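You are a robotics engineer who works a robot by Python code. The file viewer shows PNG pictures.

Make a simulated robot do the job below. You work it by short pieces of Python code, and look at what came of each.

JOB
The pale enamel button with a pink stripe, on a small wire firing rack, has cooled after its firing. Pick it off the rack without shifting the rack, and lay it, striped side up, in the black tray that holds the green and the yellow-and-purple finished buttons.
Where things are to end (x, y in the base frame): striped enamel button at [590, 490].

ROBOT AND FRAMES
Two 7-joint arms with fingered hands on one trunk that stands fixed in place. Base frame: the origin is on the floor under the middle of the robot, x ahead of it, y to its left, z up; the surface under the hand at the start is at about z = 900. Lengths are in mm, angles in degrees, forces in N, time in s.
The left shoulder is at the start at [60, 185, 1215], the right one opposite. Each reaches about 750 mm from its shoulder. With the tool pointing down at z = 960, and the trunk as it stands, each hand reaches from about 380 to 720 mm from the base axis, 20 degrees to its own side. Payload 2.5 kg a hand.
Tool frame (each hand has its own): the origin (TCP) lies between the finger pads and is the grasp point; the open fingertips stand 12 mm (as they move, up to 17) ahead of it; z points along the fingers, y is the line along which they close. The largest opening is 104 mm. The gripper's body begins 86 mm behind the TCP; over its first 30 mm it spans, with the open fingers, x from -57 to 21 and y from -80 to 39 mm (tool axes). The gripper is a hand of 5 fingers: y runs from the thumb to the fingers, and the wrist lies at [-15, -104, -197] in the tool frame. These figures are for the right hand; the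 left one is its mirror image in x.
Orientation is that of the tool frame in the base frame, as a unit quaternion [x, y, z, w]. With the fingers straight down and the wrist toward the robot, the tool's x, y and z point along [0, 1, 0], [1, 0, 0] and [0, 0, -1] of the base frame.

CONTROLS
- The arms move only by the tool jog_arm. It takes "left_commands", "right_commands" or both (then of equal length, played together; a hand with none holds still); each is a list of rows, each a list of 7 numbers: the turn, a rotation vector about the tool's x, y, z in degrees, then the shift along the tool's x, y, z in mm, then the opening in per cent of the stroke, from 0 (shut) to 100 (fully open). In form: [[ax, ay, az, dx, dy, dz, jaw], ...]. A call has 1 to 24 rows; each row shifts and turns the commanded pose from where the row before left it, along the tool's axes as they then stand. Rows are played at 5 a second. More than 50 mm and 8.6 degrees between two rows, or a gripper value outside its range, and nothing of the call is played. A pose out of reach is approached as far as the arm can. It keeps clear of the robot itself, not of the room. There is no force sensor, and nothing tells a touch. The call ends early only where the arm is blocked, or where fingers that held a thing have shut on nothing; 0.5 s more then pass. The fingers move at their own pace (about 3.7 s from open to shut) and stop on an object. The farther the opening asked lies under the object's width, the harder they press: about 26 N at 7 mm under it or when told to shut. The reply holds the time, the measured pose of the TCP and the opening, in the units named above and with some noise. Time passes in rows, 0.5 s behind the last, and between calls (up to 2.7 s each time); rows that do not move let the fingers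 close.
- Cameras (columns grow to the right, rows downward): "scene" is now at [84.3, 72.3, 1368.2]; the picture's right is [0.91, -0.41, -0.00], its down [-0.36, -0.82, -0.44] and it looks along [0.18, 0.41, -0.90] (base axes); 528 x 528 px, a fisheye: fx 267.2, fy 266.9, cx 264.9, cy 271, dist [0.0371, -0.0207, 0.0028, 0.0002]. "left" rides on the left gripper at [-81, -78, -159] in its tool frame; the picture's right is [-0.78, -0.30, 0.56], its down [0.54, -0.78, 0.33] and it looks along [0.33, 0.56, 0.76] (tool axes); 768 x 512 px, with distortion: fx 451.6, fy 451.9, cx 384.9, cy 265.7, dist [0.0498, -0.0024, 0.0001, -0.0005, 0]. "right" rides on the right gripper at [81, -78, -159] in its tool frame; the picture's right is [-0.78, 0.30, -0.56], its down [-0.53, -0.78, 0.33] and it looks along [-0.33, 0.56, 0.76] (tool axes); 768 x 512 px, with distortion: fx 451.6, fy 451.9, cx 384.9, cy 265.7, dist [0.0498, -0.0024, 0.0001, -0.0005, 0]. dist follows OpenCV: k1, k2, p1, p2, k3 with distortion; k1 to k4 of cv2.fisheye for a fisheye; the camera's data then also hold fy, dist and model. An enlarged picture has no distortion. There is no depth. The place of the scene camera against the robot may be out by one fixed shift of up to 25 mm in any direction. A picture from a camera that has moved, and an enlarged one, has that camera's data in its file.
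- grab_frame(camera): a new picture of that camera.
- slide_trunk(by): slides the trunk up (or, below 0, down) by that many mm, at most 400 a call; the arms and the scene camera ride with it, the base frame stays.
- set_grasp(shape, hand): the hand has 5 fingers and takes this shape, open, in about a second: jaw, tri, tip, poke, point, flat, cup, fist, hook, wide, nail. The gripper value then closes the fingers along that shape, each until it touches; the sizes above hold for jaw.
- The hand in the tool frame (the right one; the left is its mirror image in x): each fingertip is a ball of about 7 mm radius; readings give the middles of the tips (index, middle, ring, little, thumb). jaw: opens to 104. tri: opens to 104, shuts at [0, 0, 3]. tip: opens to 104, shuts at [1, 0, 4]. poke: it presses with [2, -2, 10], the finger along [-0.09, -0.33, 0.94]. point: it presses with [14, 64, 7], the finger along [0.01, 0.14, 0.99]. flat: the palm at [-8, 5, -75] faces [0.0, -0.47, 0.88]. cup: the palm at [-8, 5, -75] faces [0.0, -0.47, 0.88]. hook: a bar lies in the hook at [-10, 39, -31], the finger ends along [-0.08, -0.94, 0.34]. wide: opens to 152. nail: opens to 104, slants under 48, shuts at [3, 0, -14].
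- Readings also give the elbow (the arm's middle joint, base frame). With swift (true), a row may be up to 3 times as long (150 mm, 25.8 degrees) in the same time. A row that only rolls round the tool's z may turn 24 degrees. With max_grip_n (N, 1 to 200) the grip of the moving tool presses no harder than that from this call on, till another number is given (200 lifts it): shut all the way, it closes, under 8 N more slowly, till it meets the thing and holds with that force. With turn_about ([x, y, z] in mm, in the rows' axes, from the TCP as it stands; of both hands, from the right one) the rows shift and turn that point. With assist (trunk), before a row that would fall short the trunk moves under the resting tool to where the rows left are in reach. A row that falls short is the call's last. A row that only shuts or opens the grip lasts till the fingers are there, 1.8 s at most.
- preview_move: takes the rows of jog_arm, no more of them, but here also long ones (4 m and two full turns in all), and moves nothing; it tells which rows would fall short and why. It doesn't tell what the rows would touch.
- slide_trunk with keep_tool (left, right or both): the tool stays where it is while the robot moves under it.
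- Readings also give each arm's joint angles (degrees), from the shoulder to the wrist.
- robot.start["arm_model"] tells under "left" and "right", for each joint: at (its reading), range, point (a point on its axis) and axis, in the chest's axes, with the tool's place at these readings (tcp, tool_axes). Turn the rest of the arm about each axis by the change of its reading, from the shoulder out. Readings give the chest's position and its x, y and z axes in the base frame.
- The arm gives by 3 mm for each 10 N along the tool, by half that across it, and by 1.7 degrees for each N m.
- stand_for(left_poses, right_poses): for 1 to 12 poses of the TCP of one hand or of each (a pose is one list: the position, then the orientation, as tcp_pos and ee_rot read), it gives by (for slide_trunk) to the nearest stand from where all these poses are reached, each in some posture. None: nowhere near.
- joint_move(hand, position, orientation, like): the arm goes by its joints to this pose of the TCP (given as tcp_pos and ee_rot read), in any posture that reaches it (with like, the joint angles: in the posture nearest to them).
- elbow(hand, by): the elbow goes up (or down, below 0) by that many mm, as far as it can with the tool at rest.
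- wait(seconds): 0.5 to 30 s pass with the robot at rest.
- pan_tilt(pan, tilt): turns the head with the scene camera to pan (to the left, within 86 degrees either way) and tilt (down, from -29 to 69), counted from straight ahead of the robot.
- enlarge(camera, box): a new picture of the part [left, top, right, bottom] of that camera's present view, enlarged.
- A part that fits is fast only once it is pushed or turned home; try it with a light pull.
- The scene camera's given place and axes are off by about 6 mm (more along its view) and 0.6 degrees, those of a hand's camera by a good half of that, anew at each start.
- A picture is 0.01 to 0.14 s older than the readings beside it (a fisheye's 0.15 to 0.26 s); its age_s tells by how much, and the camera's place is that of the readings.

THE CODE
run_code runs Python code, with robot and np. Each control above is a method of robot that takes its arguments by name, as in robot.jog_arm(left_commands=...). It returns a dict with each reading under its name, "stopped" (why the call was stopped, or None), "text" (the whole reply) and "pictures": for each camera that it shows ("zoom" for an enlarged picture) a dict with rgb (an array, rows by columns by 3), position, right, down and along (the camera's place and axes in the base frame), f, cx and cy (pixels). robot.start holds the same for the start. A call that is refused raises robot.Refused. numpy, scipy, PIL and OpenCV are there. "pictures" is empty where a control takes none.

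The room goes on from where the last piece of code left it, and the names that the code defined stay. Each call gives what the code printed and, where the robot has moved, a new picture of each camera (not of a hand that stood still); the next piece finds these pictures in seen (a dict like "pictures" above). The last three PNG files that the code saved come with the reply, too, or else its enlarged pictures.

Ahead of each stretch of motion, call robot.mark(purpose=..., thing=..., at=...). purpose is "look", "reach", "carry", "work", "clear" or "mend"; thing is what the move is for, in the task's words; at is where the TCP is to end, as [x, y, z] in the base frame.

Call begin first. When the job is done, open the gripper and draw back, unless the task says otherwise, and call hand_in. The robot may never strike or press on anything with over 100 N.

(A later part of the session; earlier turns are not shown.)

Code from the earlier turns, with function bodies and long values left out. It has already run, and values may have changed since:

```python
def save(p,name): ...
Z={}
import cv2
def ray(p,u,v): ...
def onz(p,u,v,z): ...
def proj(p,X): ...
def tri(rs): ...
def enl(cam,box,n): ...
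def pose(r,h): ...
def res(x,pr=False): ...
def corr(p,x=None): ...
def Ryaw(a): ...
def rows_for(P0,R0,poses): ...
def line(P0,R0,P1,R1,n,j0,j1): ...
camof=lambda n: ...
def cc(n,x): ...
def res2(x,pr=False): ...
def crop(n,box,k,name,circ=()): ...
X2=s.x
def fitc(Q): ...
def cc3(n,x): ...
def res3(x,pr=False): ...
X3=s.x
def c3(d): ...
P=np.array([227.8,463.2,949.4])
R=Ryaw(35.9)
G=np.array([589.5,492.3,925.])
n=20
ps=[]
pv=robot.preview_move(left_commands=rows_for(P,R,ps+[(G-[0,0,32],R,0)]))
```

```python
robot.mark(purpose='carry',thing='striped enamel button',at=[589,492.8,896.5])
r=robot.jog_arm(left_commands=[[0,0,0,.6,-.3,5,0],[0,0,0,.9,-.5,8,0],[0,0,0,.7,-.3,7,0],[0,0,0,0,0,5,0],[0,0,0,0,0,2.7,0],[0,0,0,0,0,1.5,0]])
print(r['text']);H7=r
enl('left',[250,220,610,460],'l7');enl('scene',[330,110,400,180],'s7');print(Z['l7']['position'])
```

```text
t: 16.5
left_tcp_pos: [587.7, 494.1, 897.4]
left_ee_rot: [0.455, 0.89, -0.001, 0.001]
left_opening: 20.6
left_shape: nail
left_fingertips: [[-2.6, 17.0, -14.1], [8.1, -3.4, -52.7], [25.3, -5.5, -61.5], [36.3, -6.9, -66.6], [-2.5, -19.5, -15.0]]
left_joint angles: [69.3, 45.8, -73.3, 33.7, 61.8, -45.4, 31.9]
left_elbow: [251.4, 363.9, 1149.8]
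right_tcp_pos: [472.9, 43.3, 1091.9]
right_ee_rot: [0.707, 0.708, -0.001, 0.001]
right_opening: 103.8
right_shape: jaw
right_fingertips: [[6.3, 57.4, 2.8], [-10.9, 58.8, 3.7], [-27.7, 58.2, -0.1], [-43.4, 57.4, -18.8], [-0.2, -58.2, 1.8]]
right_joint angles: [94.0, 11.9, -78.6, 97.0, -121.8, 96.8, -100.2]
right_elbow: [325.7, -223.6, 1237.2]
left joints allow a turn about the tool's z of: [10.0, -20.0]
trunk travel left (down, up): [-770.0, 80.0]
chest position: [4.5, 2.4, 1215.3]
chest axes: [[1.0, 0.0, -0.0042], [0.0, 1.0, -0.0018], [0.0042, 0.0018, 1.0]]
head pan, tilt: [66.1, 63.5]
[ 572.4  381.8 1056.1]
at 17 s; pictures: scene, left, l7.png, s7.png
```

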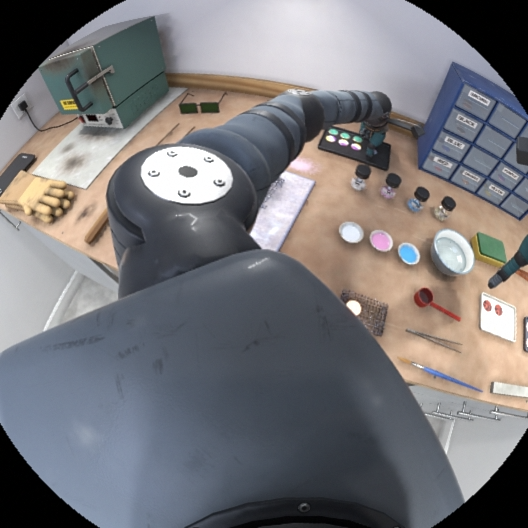

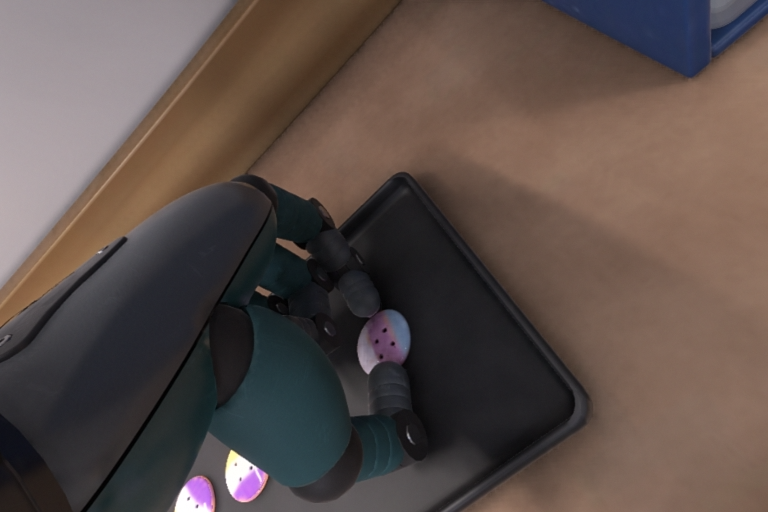

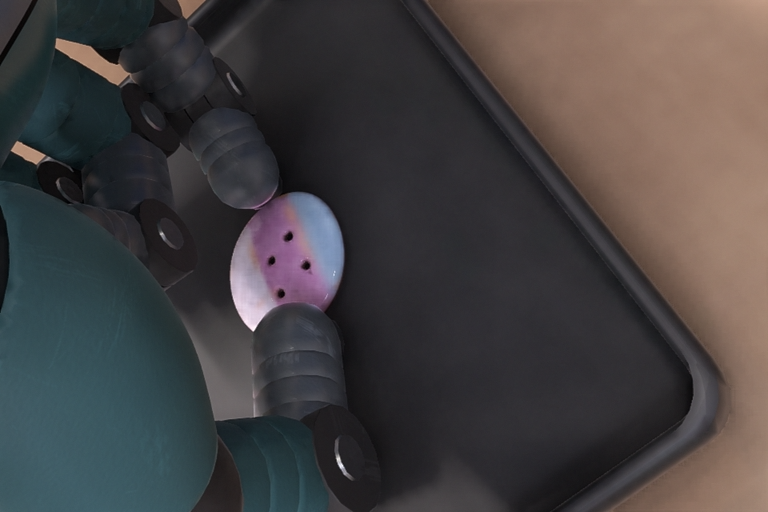

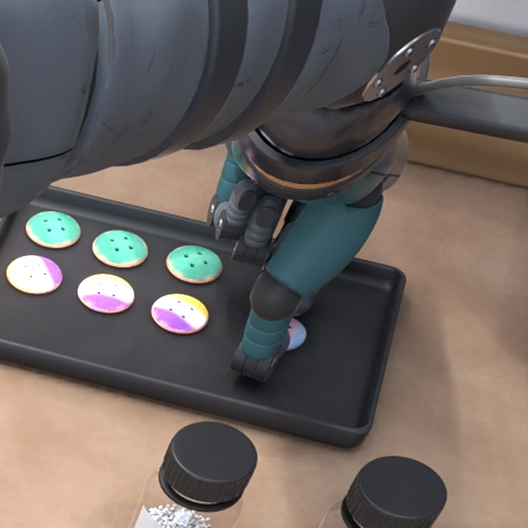

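```python
P=np.array([588.5,493.3,897.]);R=Ryaw(35.9)
E=P+R.apply([0,-45,-115])
robot.mark(purpose='clear',thing='striped enamel button',at=[float(v) for v in E])
r=robot.jog_arm(left_commands=[[0,0,0,0,0,0,35],[0,0,0,0,0,-5,35],[0,0,0,0,0,-10,35],[0,0,0,0,-2,-17,35],[0,0,0,0,-7,-23,35],[0,0,0,0,-11,-24,35],[0,0,0,0,-12,-19,35],[0,0,0,0,-9,-12,35],[0,0,0,0,-4,-5,35]])
print(r['text']);H8=r
enl('left',[350,230,590,390],'l8');enl('scene',[315,110,400,195],'s8');enl('scene',[238,162,282,206],'s8r')
```

```text
t: 20.1
left_tcp_pos: [549.9, 467.0, 1011.0]
left_ee_rot: [0.455, 0.891, 0.0, 0.0]
left_opening: 36.0
left_shape: nail
left_fingertips: [[-1.8, 25.2, -14.2], [8.9, -4.5, -47.5], [24.7, -7.2, -56.0], [35.8, -8.2, -62.1], [-0.9, -26.2, -15.6]]
left_joint angles: [79.6, 63.4, -74.5, 69.2, 57.9, -66.4, 45.5]
left_elbow: [193.2, 416.0, 1194.4]
right_tcp_pos: [473.1, 43.7, 1091.7]
right_ee_rot: [0.707, 0.708, -0.002, 0.0]
right_opening: 103.8
right_shape: jaw
right_fingertips: [[6.3, 57.4, 2.8], [-10.9, 58.8, 3.7], [-27.7, 58.2, -0.1], [-43.4, 57.4, -18.8], [-0.2, -58.2, 1.8]]
right_joint angles: [94.0, 11.9, -78.6, 97.0, -121.8, 96.8, -100.2]
right_elbow: [325.7, -223.6, 1237.2]
left joints allow a turn about the tool's z of: [60.0, -60.0]
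trunk travel left (down, up): [-770.0, 80.0]
chest position: [4.5, 2.8, 1215.4]
chest axes: [[1.0, 0.0, -0.0042], [0.0, 1.0, -0.0022], [0.0042, 0.0022, 1.0]]
head pan, tilt: [66.1, 63.5]
at 20 s; pictures: scene, left, l8.png, s8.png, s8r.png
```

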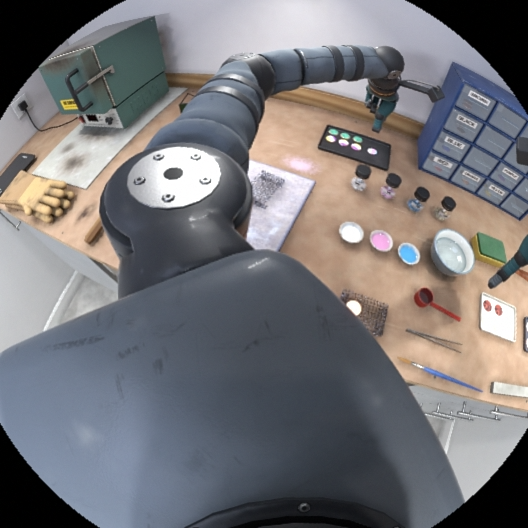

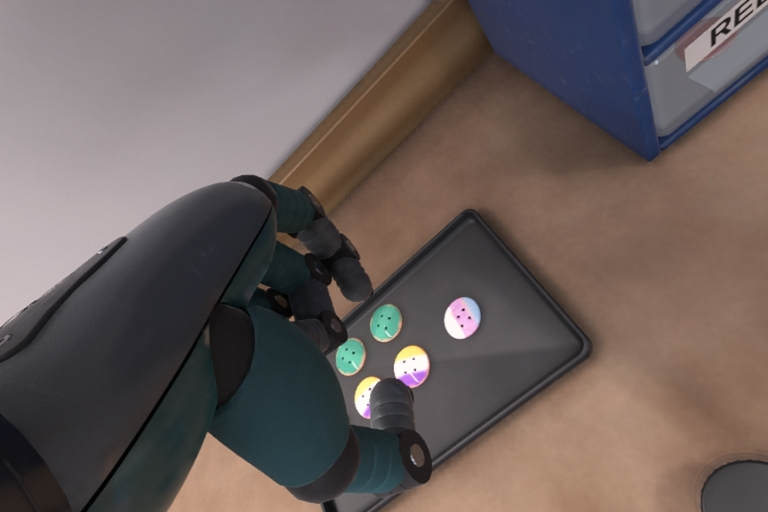

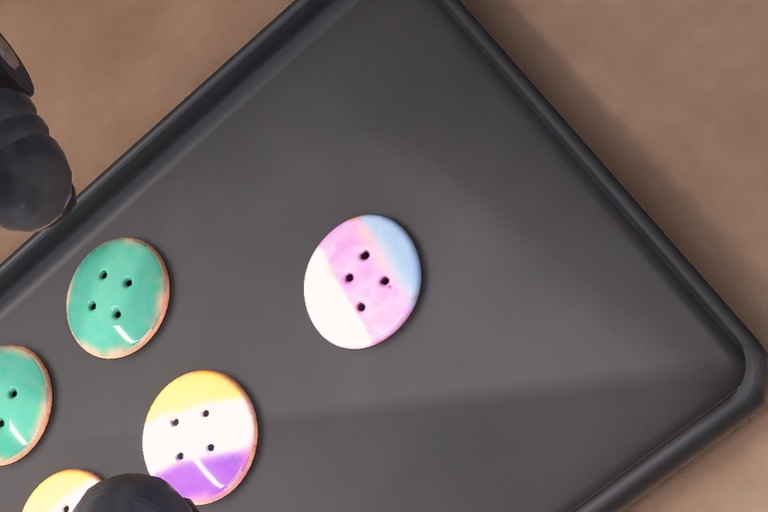

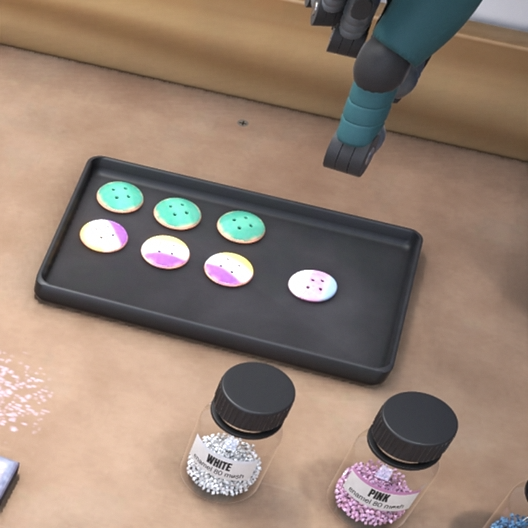

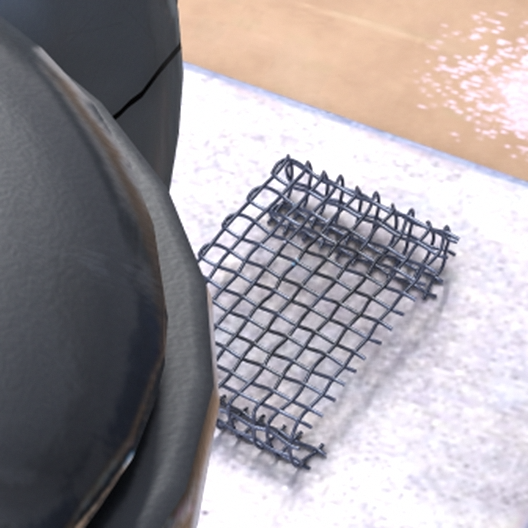

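```python
print('button',onz(cc('l8',X3),364.7,280,907))
for a,b in [((466,236),(459,239)),((332,449),(325,453)),((295,153),(288,156))]:
    print(onz(cc('sb',X3),*a,926),onz(cc('s8r',X3),*b,926))
A=cv2.cvtColor(Z['sb']['rgb'],cv2.COLOR_RGB2GRAY);Bm=cv2.cvtColor(Z['s8r']['rgb'],cv2.COLOR_RGB2GRAY)
for nm,(x0,y0,x1,y1) in dict(powder=(430,55,510,140),rack=(320,170,470,330)).items():
    m=cv2.matchTemplate(Bm,A[y0:y1,x0:x1],cv2.TM_CCOEFF_NORMED);_,v,_,l=cv2.minMaxLoc(m);print(nm,l[0]-x0,l[1]-y0,round(v,2))
```

```text
button [588.68 490.39 907.  ]
[292.84 451.24 926.  ] [291.91 450.51 926.  ]
[224.57 394.19 926.  ] [223.84 393.42 926.  ]
[259.71 502.14 926.  ] [258.85 501.31 926.  ]
powder -5 0 0.99
rack -7 3 0.97
at 20 s; pictures: none, as the robot has not moved
```

Request:
hand_in()

```text
Handed in.
```

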